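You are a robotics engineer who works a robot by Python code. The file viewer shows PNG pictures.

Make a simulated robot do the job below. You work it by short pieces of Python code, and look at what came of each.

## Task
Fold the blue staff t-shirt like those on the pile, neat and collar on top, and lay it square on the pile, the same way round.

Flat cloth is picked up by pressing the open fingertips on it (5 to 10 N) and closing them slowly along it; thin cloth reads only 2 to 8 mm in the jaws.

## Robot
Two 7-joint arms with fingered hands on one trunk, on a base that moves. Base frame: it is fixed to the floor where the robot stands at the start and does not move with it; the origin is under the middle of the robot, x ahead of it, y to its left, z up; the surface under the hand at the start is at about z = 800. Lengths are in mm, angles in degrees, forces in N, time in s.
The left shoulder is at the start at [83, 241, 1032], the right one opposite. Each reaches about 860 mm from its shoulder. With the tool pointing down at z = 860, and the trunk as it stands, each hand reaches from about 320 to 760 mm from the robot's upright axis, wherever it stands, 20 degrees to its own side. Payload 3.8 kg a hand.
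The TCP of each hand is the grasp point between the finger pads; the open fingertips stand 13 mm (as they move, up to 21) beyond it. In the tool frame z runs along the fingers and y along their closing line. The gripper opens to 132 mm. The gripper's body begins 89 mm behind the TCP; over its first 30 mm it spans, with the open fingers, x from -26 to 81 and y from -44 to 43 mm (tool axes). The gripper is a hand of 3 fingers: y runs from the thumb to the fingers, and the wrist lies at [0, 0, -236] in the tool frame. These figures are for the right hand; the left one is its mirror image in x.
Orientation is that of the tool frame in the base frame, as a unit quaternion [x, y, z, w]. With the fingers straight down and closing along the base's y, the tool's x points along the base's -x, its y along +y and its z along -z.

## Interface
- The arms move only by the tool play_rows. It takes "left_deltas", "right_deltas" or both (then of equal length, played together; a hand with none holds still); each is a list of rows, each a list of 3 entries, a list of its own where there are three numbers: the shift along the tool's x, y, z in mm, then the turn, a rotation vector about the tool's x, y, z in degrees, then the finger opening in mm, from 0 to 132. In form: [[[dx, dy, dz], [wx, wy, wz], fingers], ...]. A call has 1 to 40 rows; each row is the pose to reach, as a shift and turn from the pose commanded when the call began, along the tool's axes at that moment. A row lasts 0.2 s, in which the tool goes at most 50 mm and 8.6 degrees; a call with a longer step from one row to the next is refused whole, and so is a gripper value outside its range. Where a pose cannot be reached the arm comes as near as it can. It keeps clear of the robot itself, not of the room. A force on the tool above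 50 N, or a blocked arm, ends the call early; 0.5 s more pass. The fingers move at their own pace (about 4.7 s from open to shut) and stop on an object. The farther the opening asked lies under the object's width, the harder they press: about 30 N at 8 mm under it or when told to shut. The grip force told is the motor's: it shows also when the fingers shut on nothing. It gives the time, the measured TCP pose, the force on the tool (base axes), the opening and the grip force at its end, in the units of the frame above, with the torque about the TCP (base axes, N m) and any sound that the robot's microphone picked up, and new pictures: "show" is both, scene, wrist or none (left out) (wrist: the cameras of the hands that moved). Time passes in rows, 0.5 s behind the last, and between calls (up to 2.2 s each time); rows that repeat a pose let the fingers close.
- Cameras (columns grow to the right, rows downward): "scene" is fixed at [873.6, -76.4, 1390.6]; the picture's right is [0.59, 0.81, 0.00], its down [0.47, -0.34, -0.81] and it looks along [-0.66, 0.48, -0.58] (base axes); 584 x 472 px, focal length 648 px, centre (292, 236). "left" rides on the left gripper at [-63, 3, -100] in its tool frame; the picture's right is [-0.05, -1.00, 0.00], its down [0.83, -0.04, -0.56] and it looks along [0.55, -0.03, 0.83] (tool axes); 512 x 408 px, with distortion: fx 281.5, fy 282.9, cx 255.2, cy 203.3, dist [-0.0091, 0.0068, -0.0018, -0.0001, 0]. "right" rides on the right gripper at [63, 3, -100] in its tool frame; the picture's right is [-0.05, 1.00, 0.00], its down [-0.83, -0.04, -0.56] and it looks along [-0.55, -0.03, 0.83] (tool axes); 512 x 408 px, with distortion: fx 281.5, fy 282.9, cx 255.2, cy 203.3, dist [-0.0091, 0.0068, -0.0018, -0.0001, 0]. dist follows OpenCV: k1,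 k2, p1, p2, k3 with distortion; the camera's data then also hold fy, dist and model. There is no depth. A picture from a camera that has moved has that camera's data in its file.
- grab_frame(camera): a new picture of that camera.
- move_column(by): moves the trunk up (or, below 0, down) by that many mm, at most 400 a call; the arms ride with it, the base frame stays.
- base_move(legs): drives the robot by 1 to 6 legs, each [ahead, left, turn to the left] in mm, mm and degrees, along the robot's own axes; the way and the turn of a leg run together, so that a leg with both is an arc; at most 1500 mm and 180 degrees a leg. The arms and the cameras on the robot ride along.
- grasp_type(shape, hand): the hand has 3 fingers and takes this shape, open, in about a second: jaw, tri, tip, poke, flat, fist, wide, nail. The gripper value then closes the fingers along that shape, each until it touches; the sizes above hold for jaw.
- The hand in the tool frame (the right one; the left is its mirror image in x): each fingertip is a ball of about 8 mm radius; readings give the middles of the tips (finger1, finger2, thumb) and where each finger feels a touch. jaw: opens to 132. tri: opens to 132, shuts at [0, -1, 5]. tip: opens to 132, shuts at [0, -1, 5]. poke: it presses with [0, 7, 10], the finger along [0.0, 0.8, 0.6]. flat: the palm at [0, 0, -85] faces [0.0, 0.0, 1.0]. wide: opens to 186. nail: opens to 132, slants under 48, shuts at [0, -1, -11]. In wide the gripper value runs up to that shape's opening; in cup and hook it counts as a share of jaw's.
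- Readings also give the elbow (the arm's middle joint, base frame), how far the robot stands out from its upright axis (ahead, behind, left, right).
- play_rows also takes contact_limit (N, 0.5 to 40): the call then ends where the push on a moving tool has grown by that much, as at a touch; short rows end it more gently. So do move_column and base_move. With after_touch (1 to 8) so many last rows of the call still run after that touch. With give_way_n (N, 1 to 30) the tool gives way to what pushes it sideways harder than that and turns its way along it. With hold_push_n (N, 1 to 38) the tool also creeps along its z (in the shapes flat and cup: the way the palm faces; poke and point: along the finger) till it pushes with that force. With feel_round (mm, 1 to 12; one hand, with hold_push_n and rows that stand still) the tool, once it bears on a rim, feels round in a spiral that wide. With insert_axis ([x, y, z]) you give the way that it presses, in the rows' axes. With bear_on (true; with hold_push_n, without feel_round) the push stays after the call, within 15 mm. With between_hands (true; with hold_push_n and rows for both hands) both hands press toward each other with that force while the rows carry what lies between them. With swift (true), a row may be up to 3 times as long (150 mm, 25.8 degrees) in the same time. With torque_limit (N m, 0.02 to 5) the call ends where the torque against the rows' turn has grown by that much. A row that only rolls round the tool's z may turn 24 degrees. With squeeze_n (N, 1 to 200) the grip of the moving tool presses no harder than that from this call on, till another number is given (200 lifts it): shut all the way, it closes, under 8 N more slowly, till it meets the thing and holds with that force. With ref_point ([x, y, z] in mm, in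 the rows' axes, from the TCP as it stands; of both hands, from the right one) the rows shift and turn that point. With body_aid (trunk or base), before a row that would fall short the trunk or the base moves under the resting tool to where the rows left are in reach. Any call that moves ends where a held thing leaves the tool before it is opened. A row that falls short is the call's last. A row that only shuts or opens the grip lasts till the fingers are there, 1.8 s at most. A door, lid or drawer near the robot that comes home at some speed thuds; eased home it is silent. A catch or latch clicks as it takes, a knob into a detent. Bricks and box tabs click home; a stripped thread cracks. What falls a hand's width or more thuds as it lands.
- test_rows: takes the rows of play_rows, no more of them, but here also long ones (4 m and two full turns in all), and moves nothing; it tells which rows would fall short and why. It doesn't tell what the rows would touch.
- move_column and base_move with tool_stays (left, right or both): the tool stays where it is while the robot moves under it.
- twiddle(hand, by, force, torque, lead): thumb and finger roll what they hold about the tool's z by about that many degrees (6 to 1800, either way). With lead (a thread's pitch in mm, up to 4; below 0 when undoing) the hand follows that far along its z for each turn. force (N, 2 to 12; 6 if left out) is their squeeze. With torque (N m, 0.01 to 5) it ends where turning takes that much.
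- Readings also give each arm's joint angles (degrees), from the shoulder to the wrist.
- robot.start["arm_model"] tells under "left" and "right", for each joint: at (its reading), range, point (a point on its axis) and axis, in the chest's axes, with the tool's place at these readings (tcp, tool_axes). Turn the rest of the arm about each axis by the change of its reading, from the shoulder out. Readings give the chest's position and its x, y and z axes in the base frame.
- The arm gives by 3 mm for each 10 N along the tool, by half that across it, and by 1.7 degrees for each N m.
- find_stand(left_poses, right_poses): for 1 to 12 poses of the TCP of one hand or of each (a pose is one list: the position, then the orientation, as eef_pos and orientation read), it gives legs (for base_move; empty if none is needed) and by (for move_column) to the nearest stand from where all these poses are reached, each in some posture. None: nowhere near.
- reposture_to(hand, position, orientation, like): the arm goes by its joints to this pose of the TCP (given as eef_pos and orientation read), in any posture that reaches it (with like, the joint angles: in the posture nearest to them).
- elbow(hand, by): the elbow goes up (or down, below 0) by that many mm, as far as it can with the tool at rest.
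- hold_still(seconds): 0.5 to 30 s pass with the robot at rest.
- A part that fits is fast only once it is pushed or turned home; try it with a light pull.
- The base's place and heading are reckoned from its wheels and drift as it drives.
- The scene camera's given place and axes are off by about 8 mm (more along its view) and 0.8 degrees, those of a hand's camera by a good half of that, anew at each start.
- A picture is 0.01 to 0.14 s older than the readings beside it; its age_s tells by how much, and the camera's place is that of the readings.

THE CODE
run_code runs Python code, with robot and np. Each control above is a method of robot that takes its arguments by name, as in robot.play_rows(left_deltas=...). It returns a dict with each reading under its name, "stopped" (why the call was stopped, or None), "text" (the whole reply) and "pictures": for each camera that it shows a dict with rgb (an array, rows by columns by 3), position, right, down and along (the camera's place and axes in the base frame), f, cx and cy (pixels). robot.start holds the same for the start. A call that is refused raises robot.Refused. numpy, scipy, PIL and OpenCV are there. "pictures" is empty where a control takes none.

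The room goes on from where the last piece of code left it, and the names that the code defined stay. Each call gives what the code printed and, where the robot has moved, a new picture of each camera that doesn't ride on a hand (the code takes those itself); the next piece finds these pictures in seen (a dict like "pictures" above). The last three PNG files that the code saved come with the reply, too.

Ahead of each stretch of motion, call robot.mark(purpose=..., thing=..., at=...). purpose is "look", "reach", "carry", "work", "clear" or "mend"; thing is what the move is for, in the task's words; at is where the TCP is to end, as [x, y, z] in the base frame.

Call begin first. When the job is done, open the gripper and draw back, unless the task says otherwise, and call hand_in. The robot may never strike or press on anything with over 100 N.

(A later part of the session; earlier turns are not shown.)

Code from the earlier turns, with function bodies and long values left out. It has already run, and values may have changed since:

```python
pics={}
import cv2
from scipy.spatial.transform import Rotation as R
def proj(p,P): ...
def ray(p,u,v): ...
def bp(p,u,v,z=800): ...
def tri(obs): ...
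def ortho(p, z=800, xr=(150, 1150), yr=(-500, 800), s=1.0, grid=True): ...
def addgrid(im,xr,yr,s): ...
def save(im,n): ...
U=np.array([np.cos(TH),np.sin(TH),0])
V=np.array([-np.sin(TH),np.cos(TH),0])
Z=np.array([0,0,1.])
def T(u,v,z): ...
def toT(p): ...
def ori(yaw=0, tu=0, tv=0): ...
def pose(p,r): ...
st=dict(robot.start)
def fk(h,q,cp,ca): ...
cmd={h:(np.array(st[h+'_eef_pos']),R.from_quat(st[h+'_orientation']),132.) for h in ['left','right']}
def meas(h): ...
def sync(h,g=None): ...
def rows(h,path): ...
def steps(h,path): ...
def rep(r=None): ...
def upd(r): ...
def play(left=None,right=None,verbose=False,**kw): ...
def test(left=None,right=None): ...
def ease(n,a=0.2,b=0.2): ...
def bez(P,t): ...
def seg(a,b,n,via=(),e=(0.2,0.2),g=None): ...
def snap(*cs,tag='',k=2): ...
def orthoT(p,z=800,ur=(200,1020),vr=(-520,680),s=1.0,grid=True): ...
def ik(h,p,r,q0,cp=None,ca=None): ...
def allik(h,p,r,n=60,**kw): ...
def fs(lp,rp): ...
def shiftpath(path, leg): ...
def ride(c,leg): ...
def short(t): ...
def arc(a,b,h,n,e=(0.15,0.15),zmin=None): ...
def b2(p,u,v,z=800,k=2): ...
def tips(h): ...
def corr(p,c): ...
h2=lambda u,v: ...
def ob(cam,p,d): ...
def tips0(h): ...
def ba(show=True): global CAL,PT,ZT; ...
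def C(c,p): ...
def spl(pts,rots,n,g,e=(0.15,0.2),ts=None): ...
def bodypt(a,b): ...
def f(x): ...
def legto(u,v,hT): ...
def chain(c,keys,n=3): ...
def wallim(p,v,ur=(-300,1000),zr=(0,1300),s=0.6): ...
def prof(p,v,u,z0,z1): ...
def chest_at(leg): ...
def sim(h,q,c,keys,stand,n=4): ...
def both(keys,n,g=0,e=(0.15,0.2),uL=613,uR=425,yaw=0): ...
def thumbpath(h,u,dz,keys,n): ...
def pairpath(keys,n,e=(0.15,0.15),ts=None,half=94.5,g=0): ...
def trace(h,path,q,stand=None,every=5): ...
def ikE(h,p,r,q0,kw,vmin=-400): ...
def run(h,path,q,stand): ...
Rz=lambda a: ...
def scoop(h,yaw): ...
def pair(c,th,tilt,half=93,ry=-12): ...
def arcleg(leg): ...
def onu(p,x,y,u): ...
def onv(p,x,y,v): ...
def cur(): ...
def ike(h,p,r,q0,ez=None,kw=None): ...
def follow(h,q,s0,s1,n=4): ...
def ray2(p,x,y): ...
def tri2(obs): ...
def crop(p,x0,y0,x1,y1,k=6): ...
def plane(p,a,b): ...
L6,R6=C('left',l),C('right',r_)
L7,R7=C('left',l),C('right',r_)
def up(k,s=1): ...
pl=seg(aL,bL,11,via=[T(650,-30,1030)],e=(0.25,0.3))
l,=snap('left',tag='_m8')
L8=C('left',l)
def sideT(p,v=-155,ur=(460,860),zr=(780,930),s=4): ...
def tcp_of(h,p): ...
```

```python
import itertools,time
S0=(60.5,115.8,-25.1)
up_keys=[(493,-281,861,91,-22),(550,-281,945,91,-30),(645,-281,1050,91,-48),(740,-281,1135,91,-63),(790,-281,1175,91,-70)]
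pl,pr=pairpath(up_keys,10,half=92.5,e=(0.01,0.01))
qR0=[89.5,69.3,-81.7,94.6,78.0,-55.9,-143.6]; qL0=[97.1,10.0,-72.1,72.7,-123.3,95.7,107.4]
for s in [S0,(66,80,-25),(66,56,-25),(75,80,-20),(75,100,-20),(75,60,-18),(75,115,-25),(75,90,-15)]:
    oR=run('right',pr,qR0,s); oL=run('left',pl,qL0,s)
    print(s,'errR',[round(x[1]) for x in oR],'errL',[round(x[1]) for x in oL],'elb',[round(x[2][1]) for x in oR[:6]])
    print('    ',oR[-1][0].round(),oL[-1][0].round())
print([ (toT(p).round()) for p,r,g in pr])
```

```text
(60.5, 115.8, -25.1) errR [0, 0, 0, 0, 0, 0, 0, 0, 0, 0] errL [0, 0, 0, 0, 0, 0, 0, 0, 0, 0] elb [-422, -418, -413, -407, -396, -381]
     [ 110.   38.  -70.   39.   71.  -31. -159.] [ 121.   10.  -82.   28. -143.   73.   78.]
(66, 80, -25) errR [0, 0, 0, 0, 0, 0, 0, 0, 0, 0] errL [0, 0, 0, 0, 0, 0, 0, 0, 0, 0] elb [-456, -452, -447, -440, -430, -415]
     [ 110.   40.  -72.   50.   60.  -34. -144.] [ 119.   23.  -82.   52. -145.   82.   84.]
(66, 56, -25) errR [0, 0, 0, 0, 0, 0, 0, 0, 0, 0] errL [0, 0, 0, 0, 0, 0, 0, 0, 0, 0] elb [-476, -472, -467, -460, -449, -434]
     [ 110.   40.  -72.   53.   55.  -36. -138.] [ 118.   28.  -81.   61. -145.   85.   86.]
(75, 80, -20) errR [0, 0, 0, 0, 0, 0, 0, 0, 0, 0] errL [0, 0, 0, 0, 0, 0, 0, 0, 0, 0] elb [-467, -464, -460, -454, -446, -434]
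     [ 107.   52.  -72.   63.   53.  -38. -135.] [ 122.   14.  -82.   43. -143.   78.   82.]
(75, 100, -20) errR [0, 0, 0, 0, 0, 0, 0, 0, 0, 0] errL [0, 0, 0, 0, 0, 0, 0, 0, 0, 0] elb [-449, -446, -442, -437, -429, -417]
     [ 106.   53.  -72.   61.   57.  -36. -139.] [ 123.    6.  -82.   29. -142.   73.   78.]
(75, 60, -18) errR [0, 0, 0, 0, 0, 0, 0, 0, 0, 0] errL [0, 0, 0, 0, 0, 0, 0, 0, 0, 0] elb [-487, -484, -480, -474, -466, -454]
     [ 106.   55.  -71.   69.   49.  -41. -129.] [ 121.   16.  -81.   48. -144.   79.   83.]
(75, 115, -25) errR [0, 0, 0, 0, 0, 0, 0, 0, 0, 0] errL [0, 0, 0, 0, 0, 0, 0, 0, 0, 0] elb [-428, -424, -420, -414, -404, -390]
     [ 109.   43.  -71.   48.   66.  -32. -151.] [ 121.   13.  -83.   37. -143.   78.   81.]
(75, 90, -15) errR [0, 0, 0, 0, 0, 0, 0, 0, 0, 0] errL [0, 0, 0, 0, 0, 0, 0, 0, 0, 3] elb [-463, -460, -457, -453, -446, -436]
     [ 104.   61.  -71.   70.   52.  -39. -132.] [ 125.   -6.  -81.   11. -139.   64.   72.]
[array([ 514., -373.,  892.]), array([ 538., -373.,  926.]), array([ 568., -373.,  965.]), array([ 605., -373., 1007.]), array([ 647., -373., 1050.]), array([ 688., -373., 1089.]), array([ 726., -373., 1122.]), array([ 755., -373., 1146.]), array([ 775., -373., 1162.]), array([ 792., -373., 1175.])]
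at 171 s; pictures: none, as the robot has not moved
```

```python
def thumbpose(h,u,v,z,tilt,g,gc=None):
    r=Rz(91 if h=='left' else 79)*ori(0,0,tilt)
    return (T(u,v,z)-r.apply([0,-(g/2+9),4]),r,g if gc is None else gc)
gL=thumbpose('left',501,-189,868,-19,44); gR=thumbpose('right',503,-375,868,-19,44)
print(toT(gL[0]),toT(gR[0]))
pl=seg(cmd['left'],gL,18,via=[T(640,-40,990),gL[0]+np.array([0,0,120])],e=(0.2,0.4))
pr=seg(cmd['right'],gR,18,via=[gR[0]+np.array([0,0,130])+U*25],e=(0.2,0.4))
pl=[(p,r,float(g)) for (p,r,_),g in zip(pl,np.maximum(132-5.5*np.arange(1,19),44))]
pr=[(p,r,float(g)) for (p,r,_),g in zip(pr,np.maximum(110-5*np.arange(1,19),44))]
o=run('right',pr,st['right_joint angles'],S0); print([round(x[2][1]) for x in o])
print([toT(p).round().tolist() for p,r,g in pl])
robot.mark(purpose='mend',thing='blue staff t-shirt',at=[float(x) for x in pr[-1][0]])
play(left=pl,right=pr)
print(toT(st['right_elbow']),[toT(t).round(1) for t in tips('left')],[toT(t).round(1) for t in tips('right')])
l,r_=snap('left','right',tag='_n1')
```

```text
[ 470.3913141  -189.5342766   861.68946151] [ 472.94910497 -369.15869773  861.68946151]
[-355, -361, -371, -382, -391, -399, -405, -411, -415, -419, -422, -424, -426, -427, -427, -427, -428, -428]
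[[688.0, -45.0, 884.0], [683.0, -45.0, 894.0], [672.0, -48.0, 909.0], [654.0, -55.0, 927.0], [633.0, -66.0, 941.0], [611.0, -80.0, 951.0], [588.0, -96.0, 956.0], [564.0, -113.0, 957.0], [542.0, -131.0, 954.0], [521.0, -147.0, 947.0], [503.0, -162.0, 935.0], [489.0, -174.0, 921.0], [480.0, -181.0, 906.0], [475.0, -186.0, 892.0], [472.0, -188.0, 881.0], [471.0, -189.0, 872.0], [470.0, -189.0, 866.0], [470.0, -190.0, 862.0]]
stopped: None clock 174.7
left T [ 470.1 -188.6  861.3] zdir [ 0.33  0.   -0.95] ydir [-0.95 -0.02 -0.33] F [-0.3, 0.0, 0.6] w 44.5 g 0.1 q [102.0, 11.2, -78.3, 74.0, -113.3, 90.6, 110.8]
right T [ 472.7 -368.7  861.8] zdir [ 0.32 -0.06 -0.95] ydir [-0.93  0.18 -0.32] F [0.0, -0.1, -0.1] w 43.3 g 0.0 q [90.1, 71.2, -82.4, 97.2, 80.3, -58.0, -143.8]
[ 118.66550928 -427.33610532 1166.9       ] [array([ 443.7, -177.6,  846.7]), array([ 443.6, -200.9,  845.6]), array([ 501.3, -187.6,  867.3])] [array([ 444.2, -374.8,  847.9]), array([ 448.5, -352.1,  847.2]), array([ 502.5, -374.9,  867.7])]
at 175 s; pictures: scene, left_n1.png, right_n1.png
```

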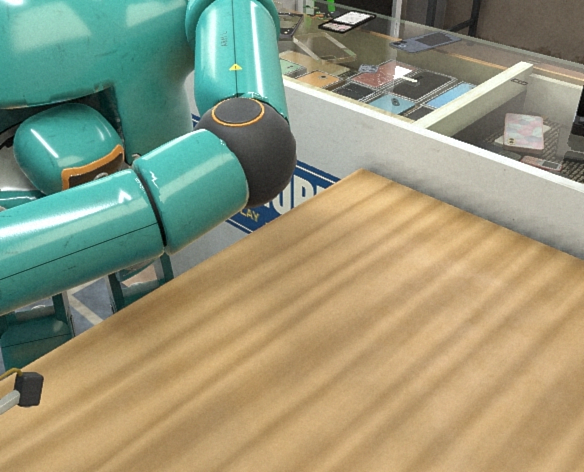

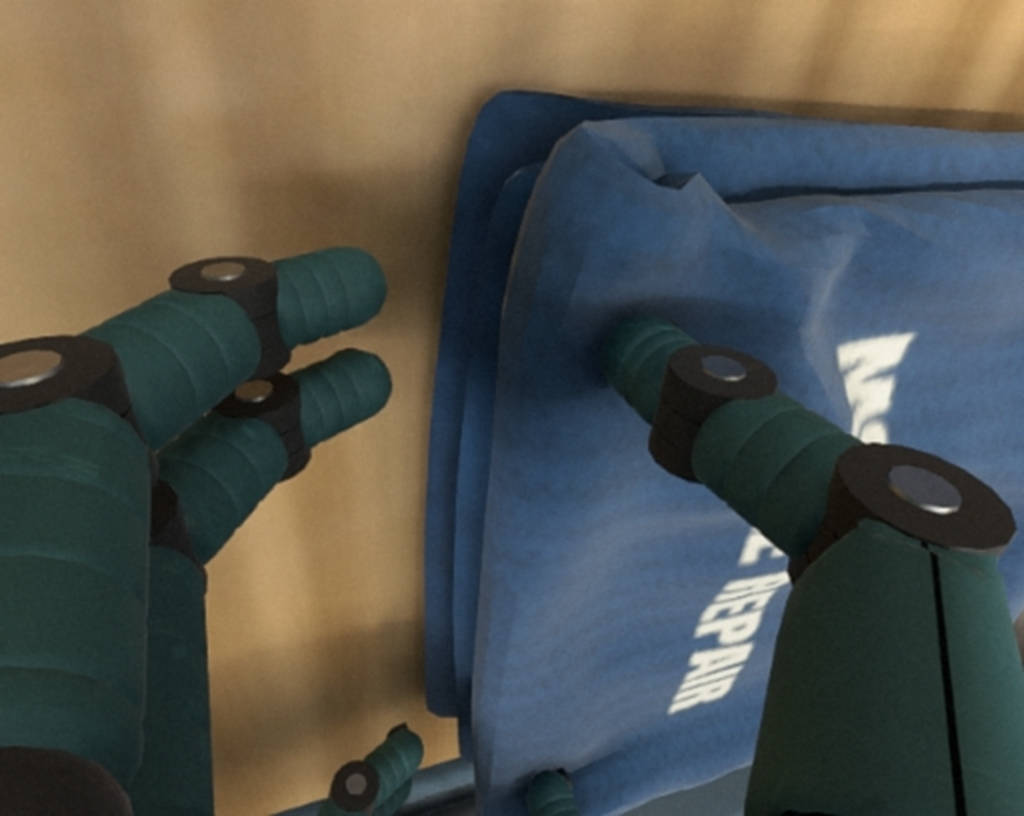

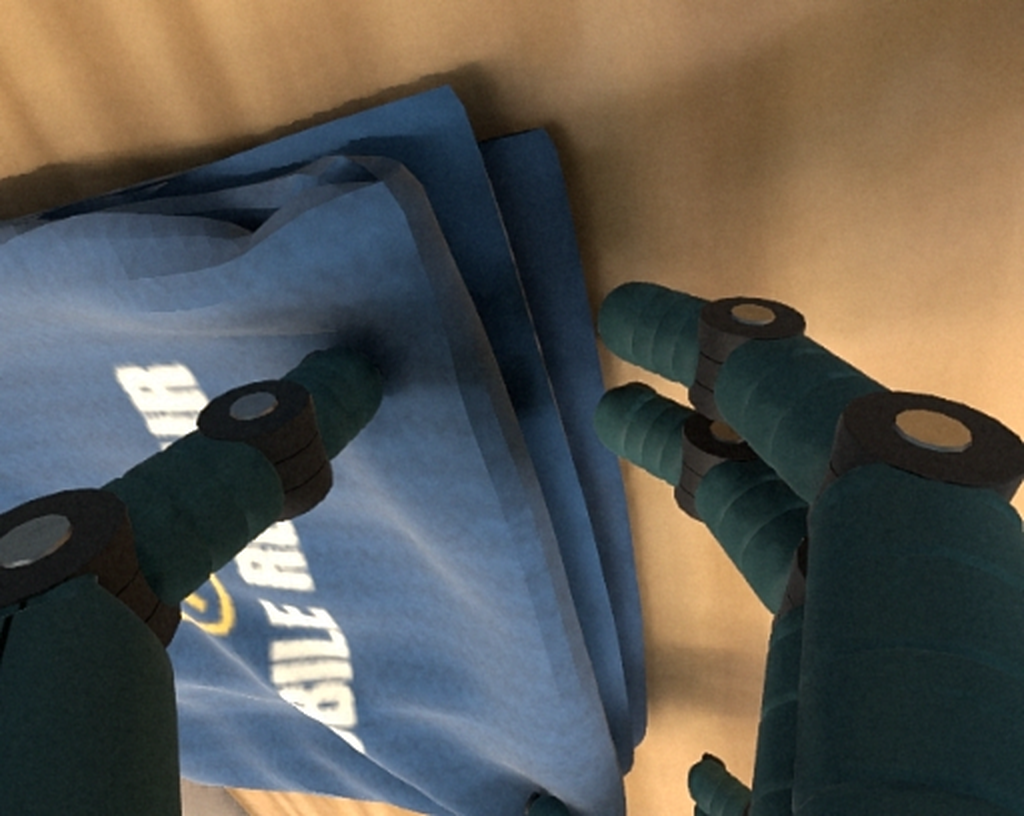

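```python
def dn(h,dz,n): 
    p,r,g=cmd[h]; return [(p-Z*dz*min(1,(i+1)/2),r,g) for i in range(n)]
robot.mark(purpose='mend',thing='blue staff t-shirt',at=[float(x) for x in cmd['right'][0]-Z*10])
r=play(left=dn('left',4,7),right=dn('right',5,7),hold_push_n=3)
print([toT(t).round(1) for t in tips('left')],[toT(t).round(1) for t in tips('right')],r.get('left_touch'),r.get('right_touch'))
l,r_=snap('left','right',tag='_n2')
```

```text
stopped: None clock 177.3
left T [ 471.1 -188.7  853.3] zdir [ 0.33  0.   -0.95] ydir [-0.95 -0.01 -0.33] F [-0.4, 0.0, 1.9] w 44.1 g 0.1 q [101.3, 10.9, -78.9, 73.4, -113.9, 89.8, 110.6]
right T [ 475.7 -368.9  849. ] zdir [ 0.32 -0.06 -0.95] ydir [-0.93  0.18 -0.32] F [-0.4, 0.2, -0.4] w 43.3 g 0.0 q [89.0, 70.0, -82.7, 96.0, 79.3, -56.9, -143.7]
[array([ 444.7, -177.7,  838.7]), array([ 444.7, -201. ,  838.6]), array([ 502.5, -188.3,  859.1])] [array([ 447.2, -375. ,  835.1]), array([ 451.6, -352.3,  834.4]), array([ 505.5, -375.1,  854.9])] None None
at 177 s; pictures: scene, left_n2.png, right_n2.png
```

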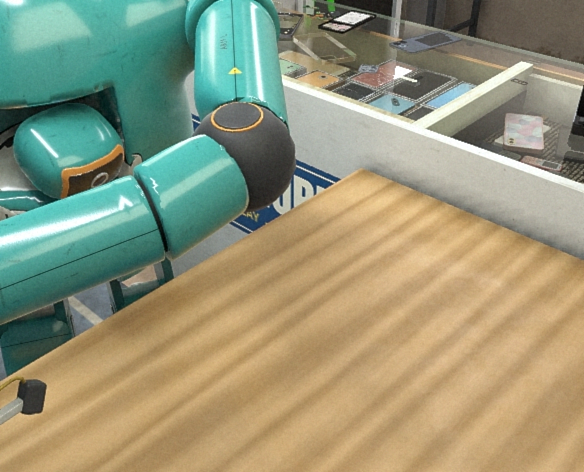

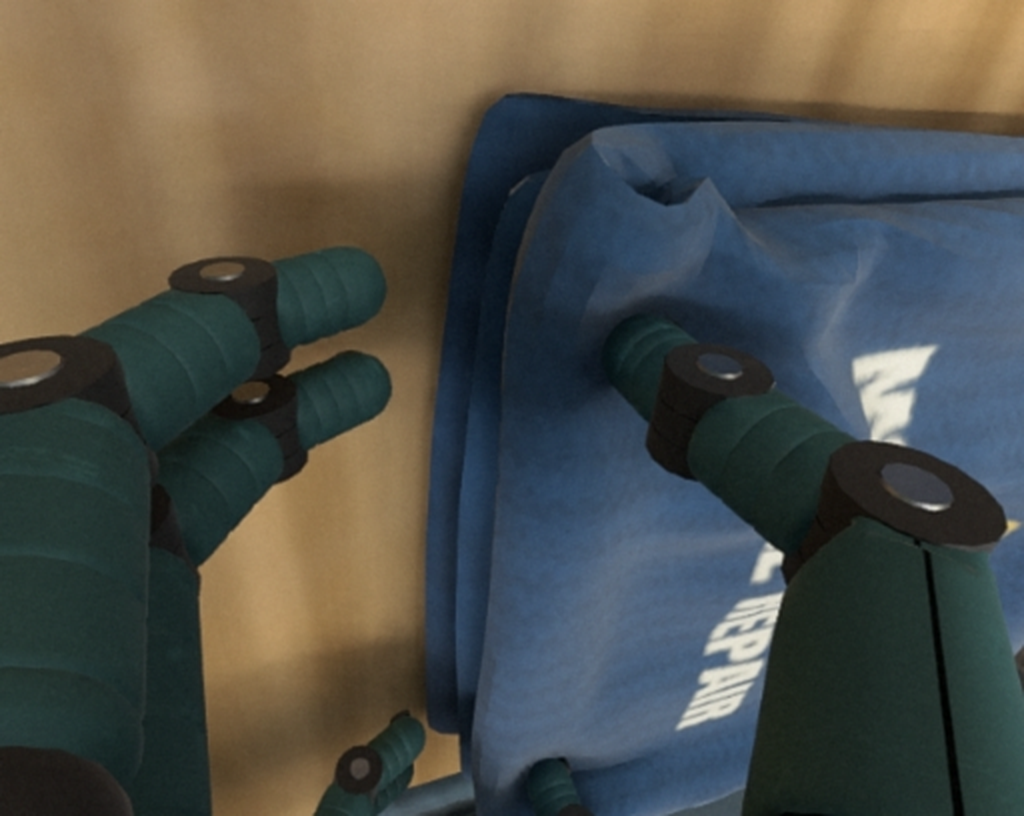

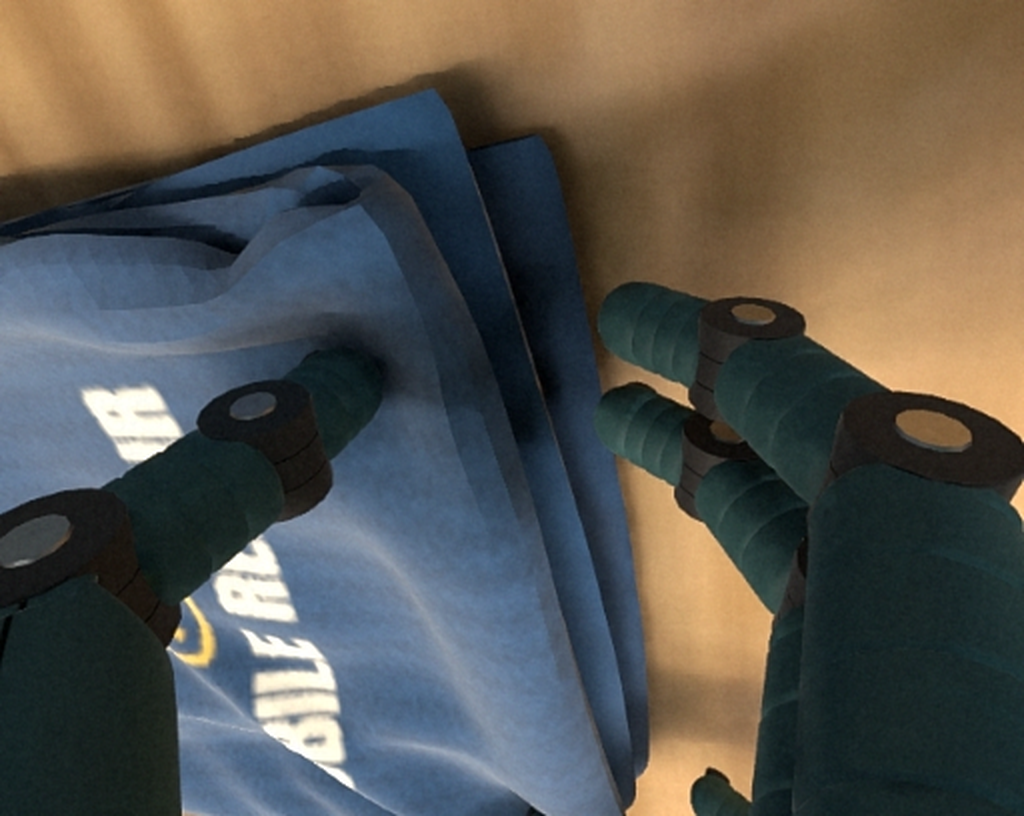

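```python
gact=[41,36,31,26,21,16,12,9,9,9]; gcmd=[38,33,28,23,18,13,6,0,0,0]
f=np.array([(44-g)/35 for g in gact])
pl=[thumbpose('left',502.5-10*t,-188.3,858.5-0.5*t,-19-3*t,g,gc) for t,g,gc in zip(f,gact,gcmd)]
pr=[thumbpose('right',505.5-11*t,-375.1,854.9-1.5*min(1,3*t)+1.0*t,-19-3*t,g,gc) for t,g,gc in zip(f,gact,gcmd)]
robot.mark(purpose='mend',thing='blue staff t-shirt',at=[float(x) for x in pr[-1][0]])
r=play(left=pl,right=pr,squeeze_n=20)
print(toT(st['right_elbow']),[toT(t).round(1) for t in tips('left')],[toT(t).round(1) for t in tips('right')])
l,r_=snap('left','right',tag='_n3')
```

```text
stopped: None clock 179.7
left T [ 478.4 -189.1  857.1] zdir [ 0.38  0.01 -0.93] ydir [-0.93 -0.02 -0.38] F [-1.2, -0.5, 2.3] w 0.0 g 15.4 q [102.2, 10.4, -80.1, 73.1, -115.4, 90.5, 111.6]
right T [ 479.9 -372.7  854.1] zdir [ 0.37 -0.07 -0.93] ydir [-0.91  0.17 -0.38] F [-0.5, 0.3, 3.0] w 0.0 g 19.1 q [88.3, 71.2, -82.3, 97.6, 76.1, -54.5, -141.9]
[ 116.0574809  -429.16043751 1160.9       ] [array([ 475.8, -177.1,  849.4]), array([ 476.2, -201.1,  849.1]), array([ 495.7, -188.8,  858.8])] [array([ 474.6, -384.3,  846.2]), array([ 478.3, -360.1,  846.2]), array([ 493. , -374.6,  852.7])]
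at 180 s; pictures: scene, left_n3.png, right_n3.png
```

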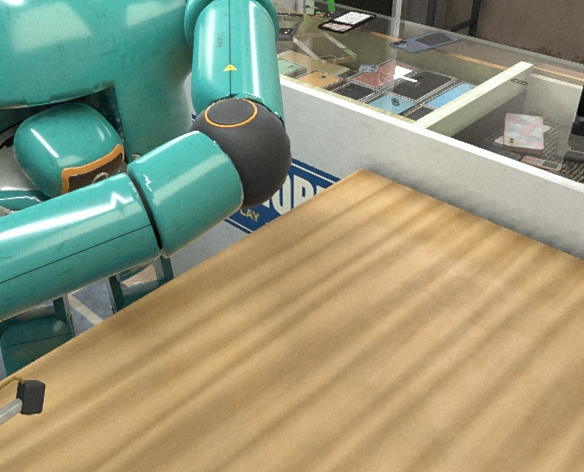

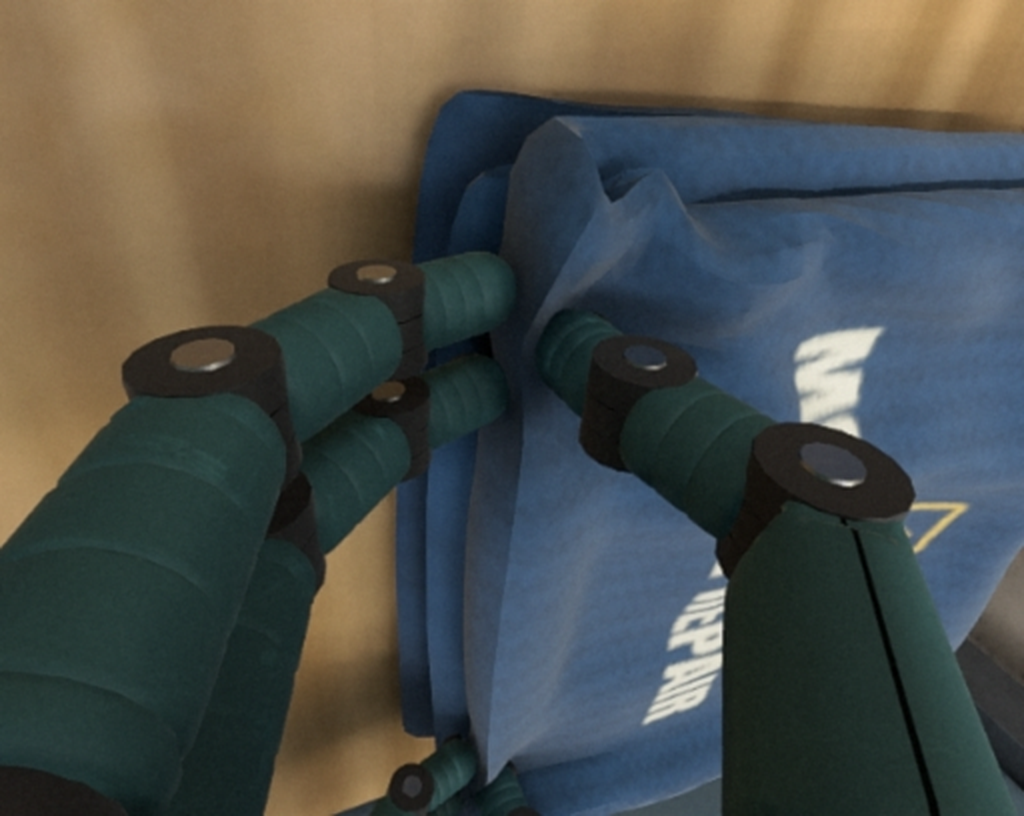

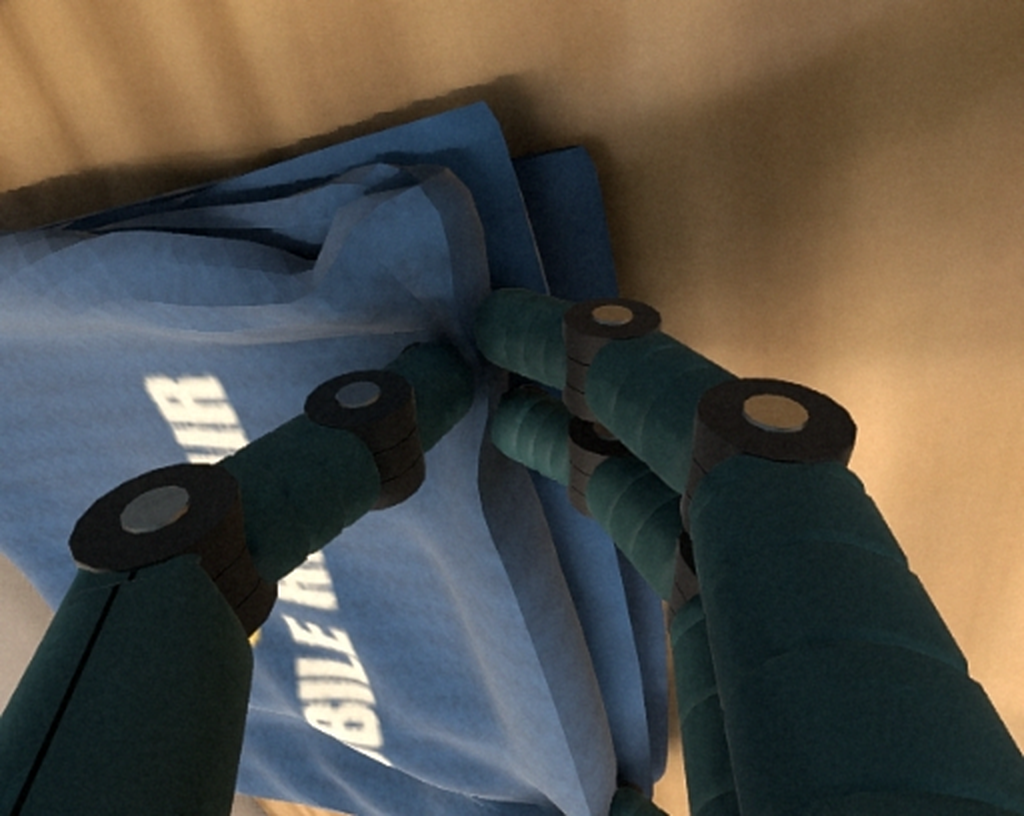

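```python
Lx=lambda t:C('left',pics['left_'+t]); Rx=lambda t:C('right',pics['right_'+t])
print('pile corner R',tri2([(Rx('m3'),943,0),(Rx('m4'),662,69),(Rx('m5'),557,79),(Rx('m6'),403,114),(Rx('n1'),447,85),(Rx('n2'),432,89),(Rx('n3'),484,101)]))
print('low corner R',tri2([(Rx('m3'),990,54),(Rx('m4'),745,119),(Rx('m5'),645,127),(Rx('m6'),495,152),(Rx('n1'),543,128),(Rx('n2'),540,135),(Rx('n3'),584,146)]))
print('pile corner L',tri2([(Lx('m3'),58,112),(Lx('m4'),315,158),(Lx('m5'),420,176),(Lx('n1'),515,173),(Lx('n2'),524,177),(Lx('n3'),478,174)]))
print('low corner L',tri2([(Lx('m3'),52,35),(Lx('m4'),298,73),(Lx('m5'),402,92),(Lx('m6'),568,104),(Lx('n1'),500,92),(Lx('n2'),507,95),(Lx('n3'),460,92)]))
for t in ('m6','n1','n2','n3'): pass
print('M',tri2([(Lx('n1'),838,347),(Lx('m7'),333,269)]), 'now',b2(Lx('n3'),794,348,862),'before',b2(Lx('n1'),838,347,862))
print('R now',b2(Rx('n3'),219,376,862),'before',b2(Rx('n1'),187,364,862))
print(st['text'])
```

```text
pile corner R (array([ 480.7, -422.3,  829.3]), [0.2, 0.3, 0.1, 0.3, 0.1, 0.1, 0.3])
low corner R (array([ 468.4, -408.9,  809.3]), [0.3, 0.2, 0.7, 0.3, 0.1, 0.2, 0.3])
pile corner L (array([ 484.6, -160.2,  828.5]), [0.4, 0.2, 0.3, 0.6, 0.5, 0.2])
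low corner L (array([ 485.9, -146.6,  811.5]), [0.3, 0.3, 0.6, 1.0, 0.2, 0.2, 0.2])
M (array([ 567.8, -196.4,  860.6]), [0.9, 0.9]) now [ 558.6 -194.6  862. ] before [ 566.1 -196.4  862. ]
R now [ 546.6 -381.6  862. ] before [ 552.3 -380.1  862. ]
clock: 179.7
left_eef_pos: [506.2, -91.7, 857.1]
left_orientation: [0.765, -0.615, 0.119, -0.15]
left_force: [-1.2, -0.5, 2.3]
left_mean force: [-0.47, -0.38, 2.6]
left_ft_torque: [-0.06, -0.09, -0.07]
left_width: 0.0
left_grip_force: 15.4
left_shape: jaw
left_fingertips: [[-12.0, 5.1, 6.3], [12.0, 5.3, 6.4], [0.0, -16.7, 4.9]]
left_joint angles: [102.2, 10.4, -80.1, 73.1, -115.4, 90.5, 111.6]
left_elbow: [431.0, 185.0, 1117.9]
right_eef_pos: [543.6, -271.4, 854.1]
right_orientation: [0.697, -0.691, 0.137, -0.136]
right_force: [-0.5, 0.3, 3.0]
right_mean force: [-0.71, 0.34, 2.59]
right_ft_torque: [-0.03, -0.01, -0.02]
right_width: 0.0
right_grip_force: 19.1
right_shape: jaw
right_fingertips: [[12.4, 5.8, 6.2], [-12.1, 6.6, 5.8], [-0.6, -11.7, 6.3]]
right_joint angles: [88.3, 71.2, -82.3, 97.6, 76.1, -54.5, -141.9]
right_elbow: [197.9, -398.1, 1160.9]
left joints allow a turn about the tool's z of: [280.0, -80.0]
right joints allow a turn about the tool's z of: [320.0, -30.0]
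trunk travel left (down, up): [-443.0, 38.0]
robot x, y, heading: [36.5, 125.5, -13.8]
stands out: [630.0, 280.0, 310.0, 550.0]
chest position: [50.2, 123.9, 1147.8]
chest axes: [[0.9304, -0.2303, -0.285], [0.2403, 0.9707, 0.0], [0.2767, -0.0685, 0.9585]]
at 180 s; pictures: none, as the robot has not moved
```

```python
def regrip(h,v,z0,zt):
    rz=Rz(91 if h=='left' else 79); p0=toT(cmd[h][0])
    a=(T(p0[0]-15,p0[1],p0[2]+2),rz*ori(0,0,-13),0)
    path=seg(cmd[h],a,4,e=(0.3,0.3))
    b=thumbpose(h,505,v,zt+13,-15,56); c=thumbpose(h,505,v,zt,-18,56)
    p2=spl([a[0],(a[0]+b[0])/2+Z*5,b[0],c[0]],[a[1],a[1],b[1],c[1]],14,56,e=(0.15,0.25),ts=[0,.3,.68,1])
    gs=np.minimum(8+5.5*np.arange(1,15),56)
    return path+[(p,r,float(g)) for (p,r,_),g in zip(p2,gs)]
pl=regrip('left',-189,857,858); pr=regrip('right',-375,854,854.5)
o=run('right',pr,st['right_joint angles'],S0); print([round(x[2][1]) for x in o])
print([toT(p+r.apply([0,-(g/2+9),4]))[[0,2]].round().tolist() for p,r,g in pl])
print([toT(p+r.apply([0,(g/2+8),5]))[[0,2]].round().tolist() for p,r,g in pr])
```

```text
[-427, -426, -424, -423, -423, -423, -423, -422, -422, -423, -423, -424, -424, -425, -426, -426, -427, -427]
[[486.0, 856.0], [481.0, 857.0], [475.0, 857.0], [473.0, 857.0], [480.0, 859.0], [483.0, 862.0], [486.0, 865.0], [490.0, 868.0], [493.0, 870.0], [497.0, 871.0], [500.0, 872.0], [503.0, 872.0], [505.0, 870.0], [505.0, 867.0], [505.0, 863.0], [505.0, 860.0], [505.0, 859.0], [505.0, 858.0]]
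[[473.0, 846.0], [467.0, 847.0], [462.0, 848.0], [459.0, 848.0], [453.0, 848.0], [451.0, 849.0], [448.0, 851.0], [446.0, 853.0], [444.0, 854.0], [442.0, 853.0], [440.0, 852.0], [438.0, 850.0], [436.0, 847.0], [436.0, 843.0], [437.0, 838.0], [437.0, 834.0], [437.0, 832.0], [437.0, 831.0]]
at 180 s; pictures: none, as the robot has not moved
```

```python
def regrip(h,v,zt):
    rz=Rz(91 if h=='left' else 79); p0=toT(cmd[h][0])
    a=(T(p0[0]-15,p0[1],p0[2]+2),rz*ori(0,0,-13),0)
    path=seg(cmd[h],a,4,e=(0.3,0.3))
    b=thumbpose(h,503,v,zt+17,-15,56); c=thumbpose(h,505,v,zt,-17.5,56)
    m=a[0]-U*3+Z*13
    p2=spl([a[0],m,b[0],c[0]],[a[1],a[1],b[1],c[1]],13,56,e=(0.15,0.25),ts=[0,.33,.68,1])
    gs=np.minimum(9+5.5*np.arange(1,15),56)
    return path+[(a[0],a[1],12)]+[(p,r,float(g)) for (p,r,_),g in zip(p2,gs)]
pl=regrip('left',-189,858); pr=regrip('right',-375,855)
robot.mark(purpose='mend',thing='blue staff t-shirt',at=[float(x) for x in pr[-1][0]])
r=play(left=pl,right=pr)
print(toT(st['right_elbow']),[toT(t).round(1) for t in tips('left')],[toT(t).round(1) for t in tips('right')])
l,r_=snap('left','right',tag='_n4')
```

```text
stopped: None clock 185.1
left T [ 469.  -189.3  850.6] zdir [ 0.3   0.01 -0.96] ydir [-0.95 -0.02 -0.3 ] F [-0.4, 0.6, 0.9] w 55.6 g 0.0 q [101.0, 10.5, -78.2, 71.9, -112.5, 89.6, 109.6]
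right T [ 469.  -368.6  847.5] zdir [ 0.29 -0.06 -0.95] ydir [-0.94  0.18 -0.3 ] F [-0.2, 0.2, -0.1] w 55.0 g 0.1 q [88.5, 70.0, -81.9, 96.0, 80.1, -58.8, -144.3]
[ 122.86220413 -426.23712743 1159.2       ] [array([ 436.7, -178.3,  835.6]), array([ 435.9, -202.8,  835.1]), array([ 505.4, -188.6,  857.6])] [array([ 433.9, -373.2,  831.7]), array([ 439.3, -351.2,  832.3]), array([ 505.5, -375.2,  854.9])]
at 185 s; pictures: scene, left_n4.png, right_n4.png
```

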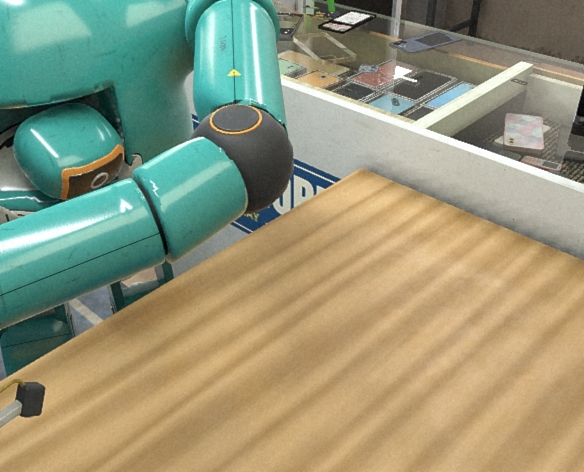

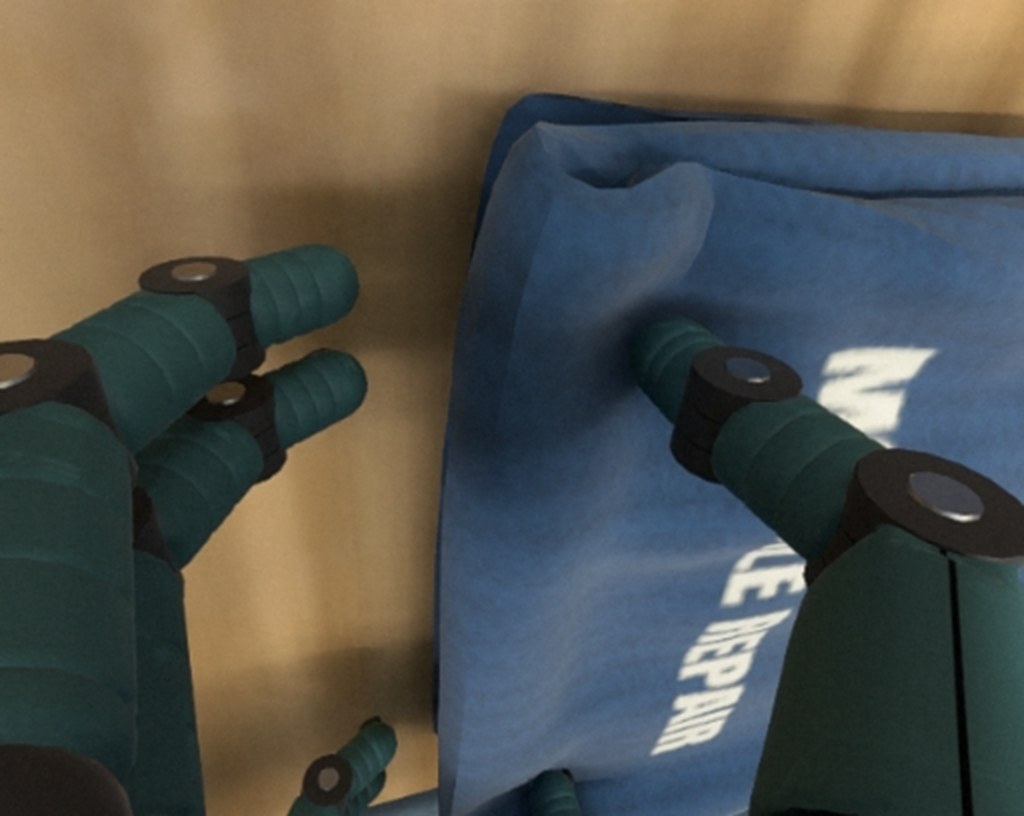

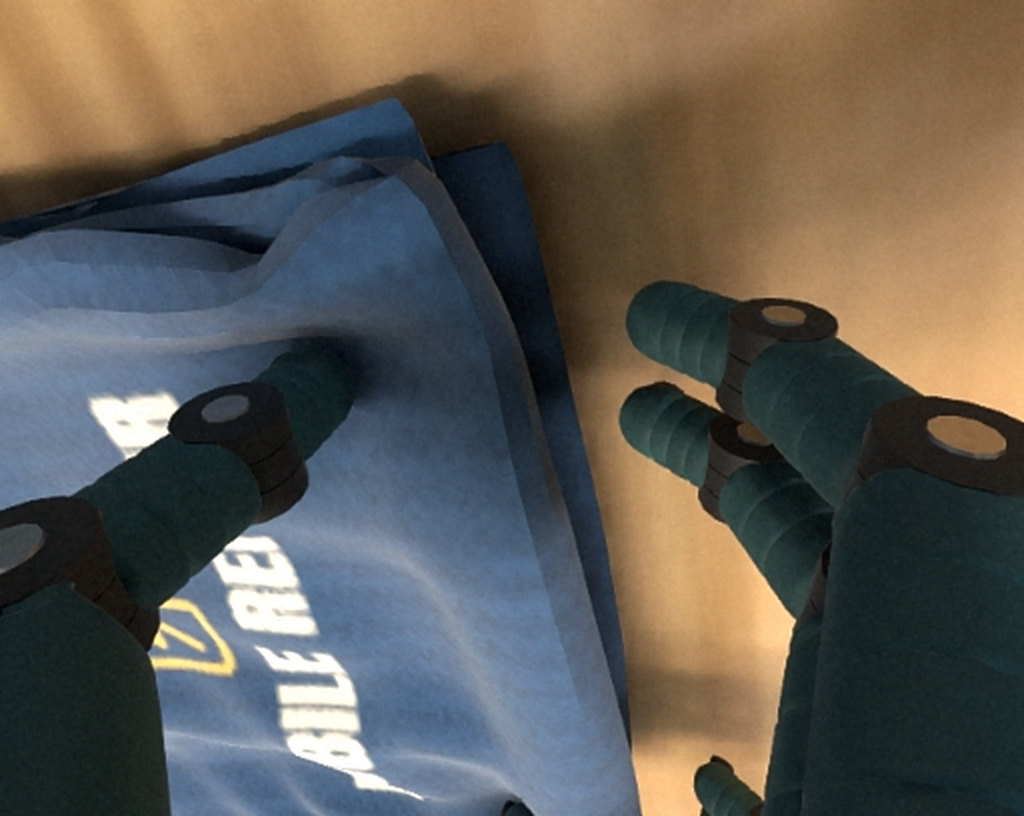

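```python
gact=[56,56,53,48,43,38,33,28,23,18,14,10,9,9]; gcmd=[56,55,50,45,40,35,30,25,20,15,8,0,0,0]
pl=[];pr=[]
for i,(g,gc) in enumerate(zip(gact,gcmd)):
    s=min(1,(i+1)/2); t=(56-g)/47
    pl.append(thumbpose('left',505-3*t,-189,858-4*s,-17.5-2*s-1.5*t,g,gc))
    pr.append(thumbpose('right',505-3*t,-375,855-4.5*s,-17.5+1*s-1.5*t,g,gc))
robot.mark(purpose='mend',thing='blue staff t-shirt',at=[float(x) for x in pr[-1][0]])
r=play(left=pl,right=pr,squeeze_n=20)
print(toT(st['right_elbow']),[toT(t).round(1) for t in tips('left')],[toT(t).round(1) for t in tips('right')])
l,r_=snap('left','right',tag='_n5')
```

```text
stopped: None clock 188.3
left T [ 486.9 -189.5  853.1] zdir [ 0.36  0.01 -0.93] ydir [-0.93 -0.01 -0.36] F [-2.6, -0.7, 0.6] w 17.2 g 12.1 q [101.8, 10.7, -80.0, 71.4, -115.0, 89.3, 109.4]
right T [ 487.2 -372.6  851.3] zdir [ 0.3  -0.06 -0.95] ydir [-0.93  0.18 -0.31] F [-1.5, 0.1, 3.8] w 2.1 g 18.5 q [89.1, 67.6, -81.3, 92.1, 80.3, -59.2, -146.0]
[ 134.98139915 -421.72435534 1155.        ] [array([ 478.7, -177.4,  845.3]), array([ 471. , -201. ,  839.9]), array([ 502.6, -190. ,  857. ])] [array([ 482.6, -383.6,  844.7]), array([ 486.6, -360.4,  843. ]), array([ 507.7, -376.7,  852.4])]
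at 189 s; pictures: scene, left_n5.png, right_n5.png
```

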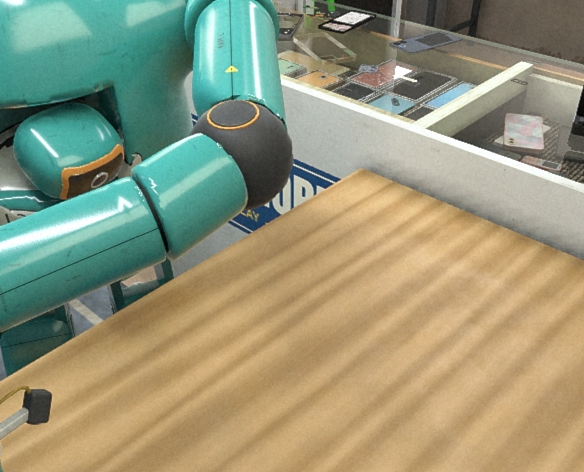

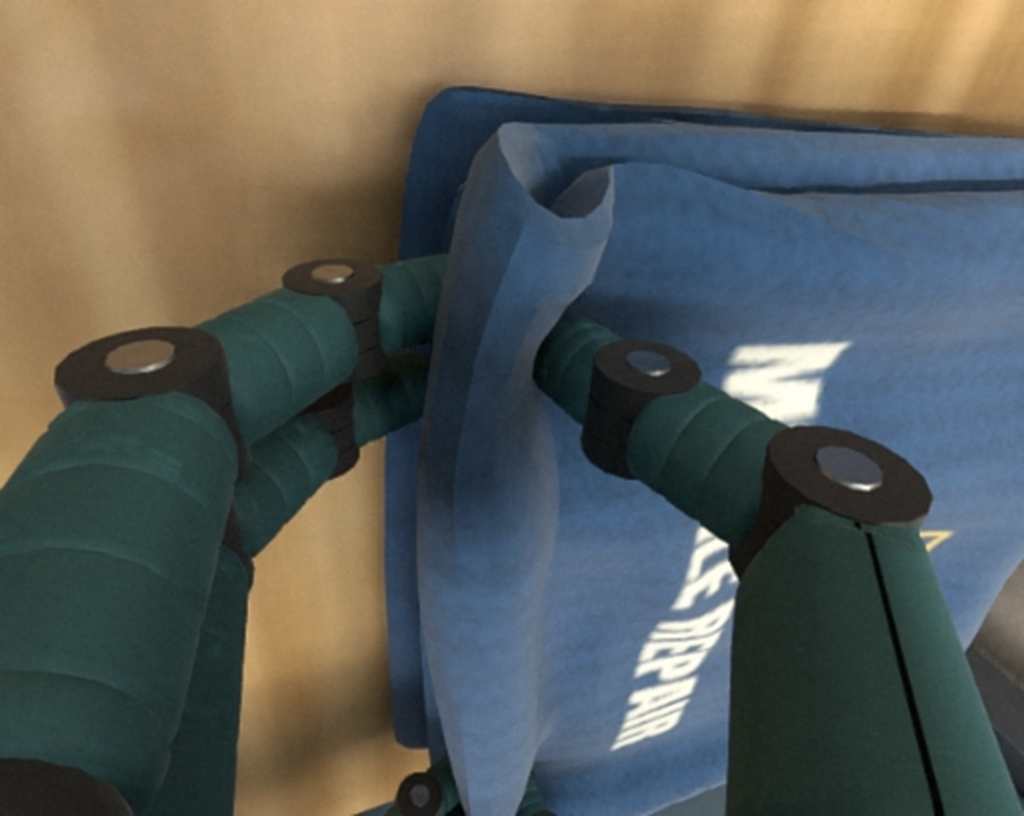

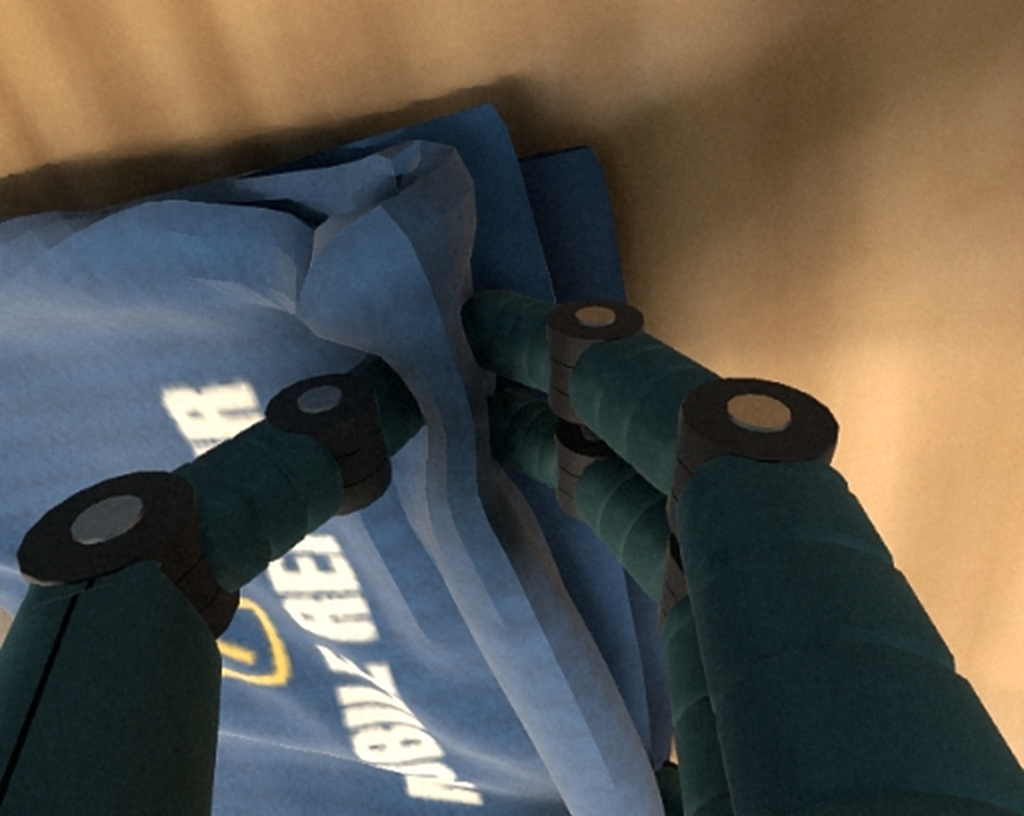

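```python
def lf(h):
    p,r,g=cmd[h]; return [(p+Z*z+U*u,r,0) for z,u in ((2,-1),(4,-1.5),(7,-1),(10,0),(14,2),(19,5),(24,8),(27,10))]
pl=lf('left'); pr=lf('right')
robot.mark(purpose='mend',thing='blue staff t-shirt',at=[float(x) for x in pr[-1][0]])
r=play(left=pl,right=pr)
print(toT(st['right_elbow']),st['left_fingertips'],st['right_fingertips'])
l,r_=snap('left','right',tag='_n6')
```

```text
stopped: None clock 191.1
left T [ 498.6 -189.3  880. ] zdir [ 0.36  0.01 -0.93] ydir [-0.93 -0.02 -0.36] F [-0.1, -0.4, -0.1] w 11.5 g 20.3 q [103.9, 12.2, -78.3, 71.2, -113.2, 90.9, 107.7]
right T [ 498.  -372.6  877.3] zdir [ 0.3  -0.07 -0.95] ydir [-0.93  0.18 -0.31] F [-0.4, 0.4, -0.5] w 3.4 g 19.8 q [92.3, 67.2, -81.3, 90.5, 83.2, -61.6, -147.5]
[ 141.66846629 -418.8795121  1168.1       ] [[-11.7, 8.9, 4.6], [12.3, 9.0, 4.0], [0.2, -11.7, 1.7]] [[11.4, 2.7, 5.8], [-12.2, 3.6, 4.3], [0.0, -17.1, 2.9]]
at 192 s; pictures: scene, left_n6.png, right_n6.png
```

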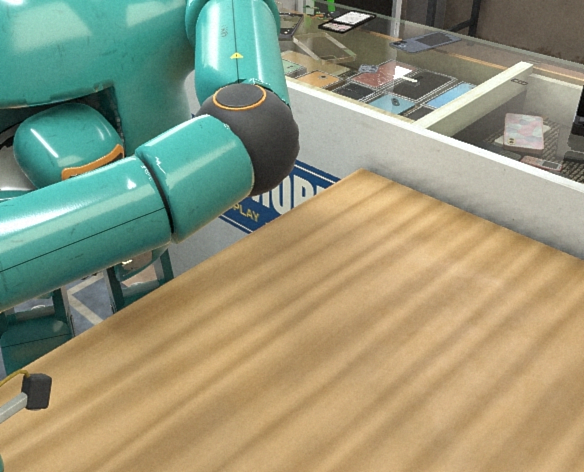

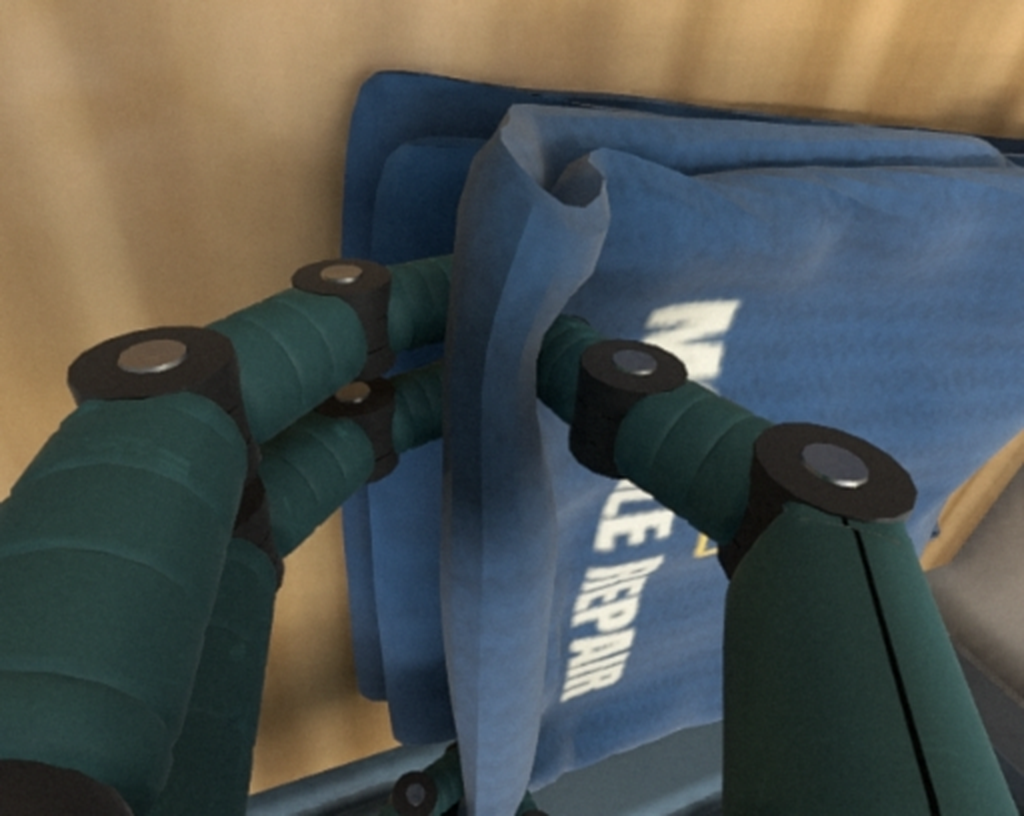

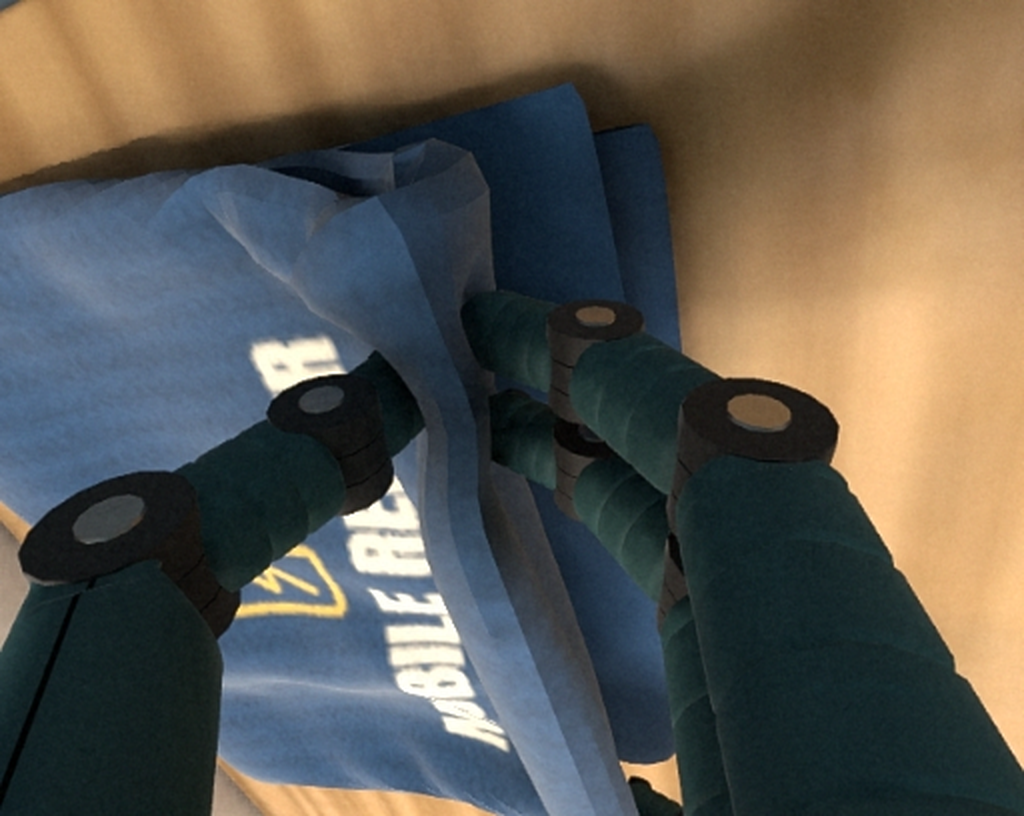

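```python
keys=[(498,-281,879,89.9,-19.5),(562,-281,952,90.3,-30),(648,-281,1050,90.6,-47),(720,-281,1132,90.7,-60),(762,-281,1174,90.7,-68),(797,-281,1182,90.7,-72)]
K=np.array(keys); d=np.r_[0,np.cumsum(np.linalg.norm(np.diff(K[:,:3],axis=0),axis=1))]
pl,pr=pairpath(keys,24,half=92.3,ts=d/d[-1],e=(0.15,0.35))
oR=run('right',pr,st['right_joint angles'],S0); oL=run('left',pl,st['left_joint angles'],S0)
print(max(x[1] for x in oR+oL),min(x[2][1] for x in oR),oR[-1][0].round(),oL[-1][0].round())
t=test(left=pl,right=pr)
if 'every row is in reach' in t['text']:
    robot.mark(purpose='mend',thing='blue staff t-shirt',at=[float(x) for x in pr[-1][0]])
    r=play(left=pl,right=pr)
    l,r_=snap('left','right',tag='_n7')
```

```text
0.0026116857327445338 -420.72916908359974 [ 110.   36.  -70.   36.   70.  -29. -159.] [ 123.    9.  -91.   26. -136.   70.   80.]
L steps (np.float64(24.5), np.float64(3.2))
R steps (np.float64(24.5), np.float64(3.2))
every row is in reach
left fingertips at the last pose, as now bent (base frame): [[817.0, -18.0, 1172.0], [822.0, -41.0, 1172.0], [824.0, -28.0, 1192.0]]
right fingertips at the last pose, as now bent (base frame): [[860.0, -221.0, 1177.0], [860.0, -197.0, 1177.0], [865.0, -209.0, 1197.0]]
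stopped: None clock 196.9
left T [ 796.4 -189.9 1180.9] zdir [ 0.95  0.02 -0.31] ydir [-0.31 -0.   -0.95] F [-0.6, 0.2, -0.2] w 11.3 g 19.9 q [122.9, 8.0, -90.4, 23.0, -136.5, 68.9, 78.4]
right T [ 797.9 -372.2 1181.2] zdir [ 0.93 -0.18 -0.31] ydir [-0.3   0.06 -0.95] F [-0.5, -0.3, -0.6] w 3.8 g 20.2 q [109.5, 36.4, -69.1, 36.9, 69.1, -29.2, -158.8]
at 198 s; pictures: scene, left_n7.png, right_n7.png
```

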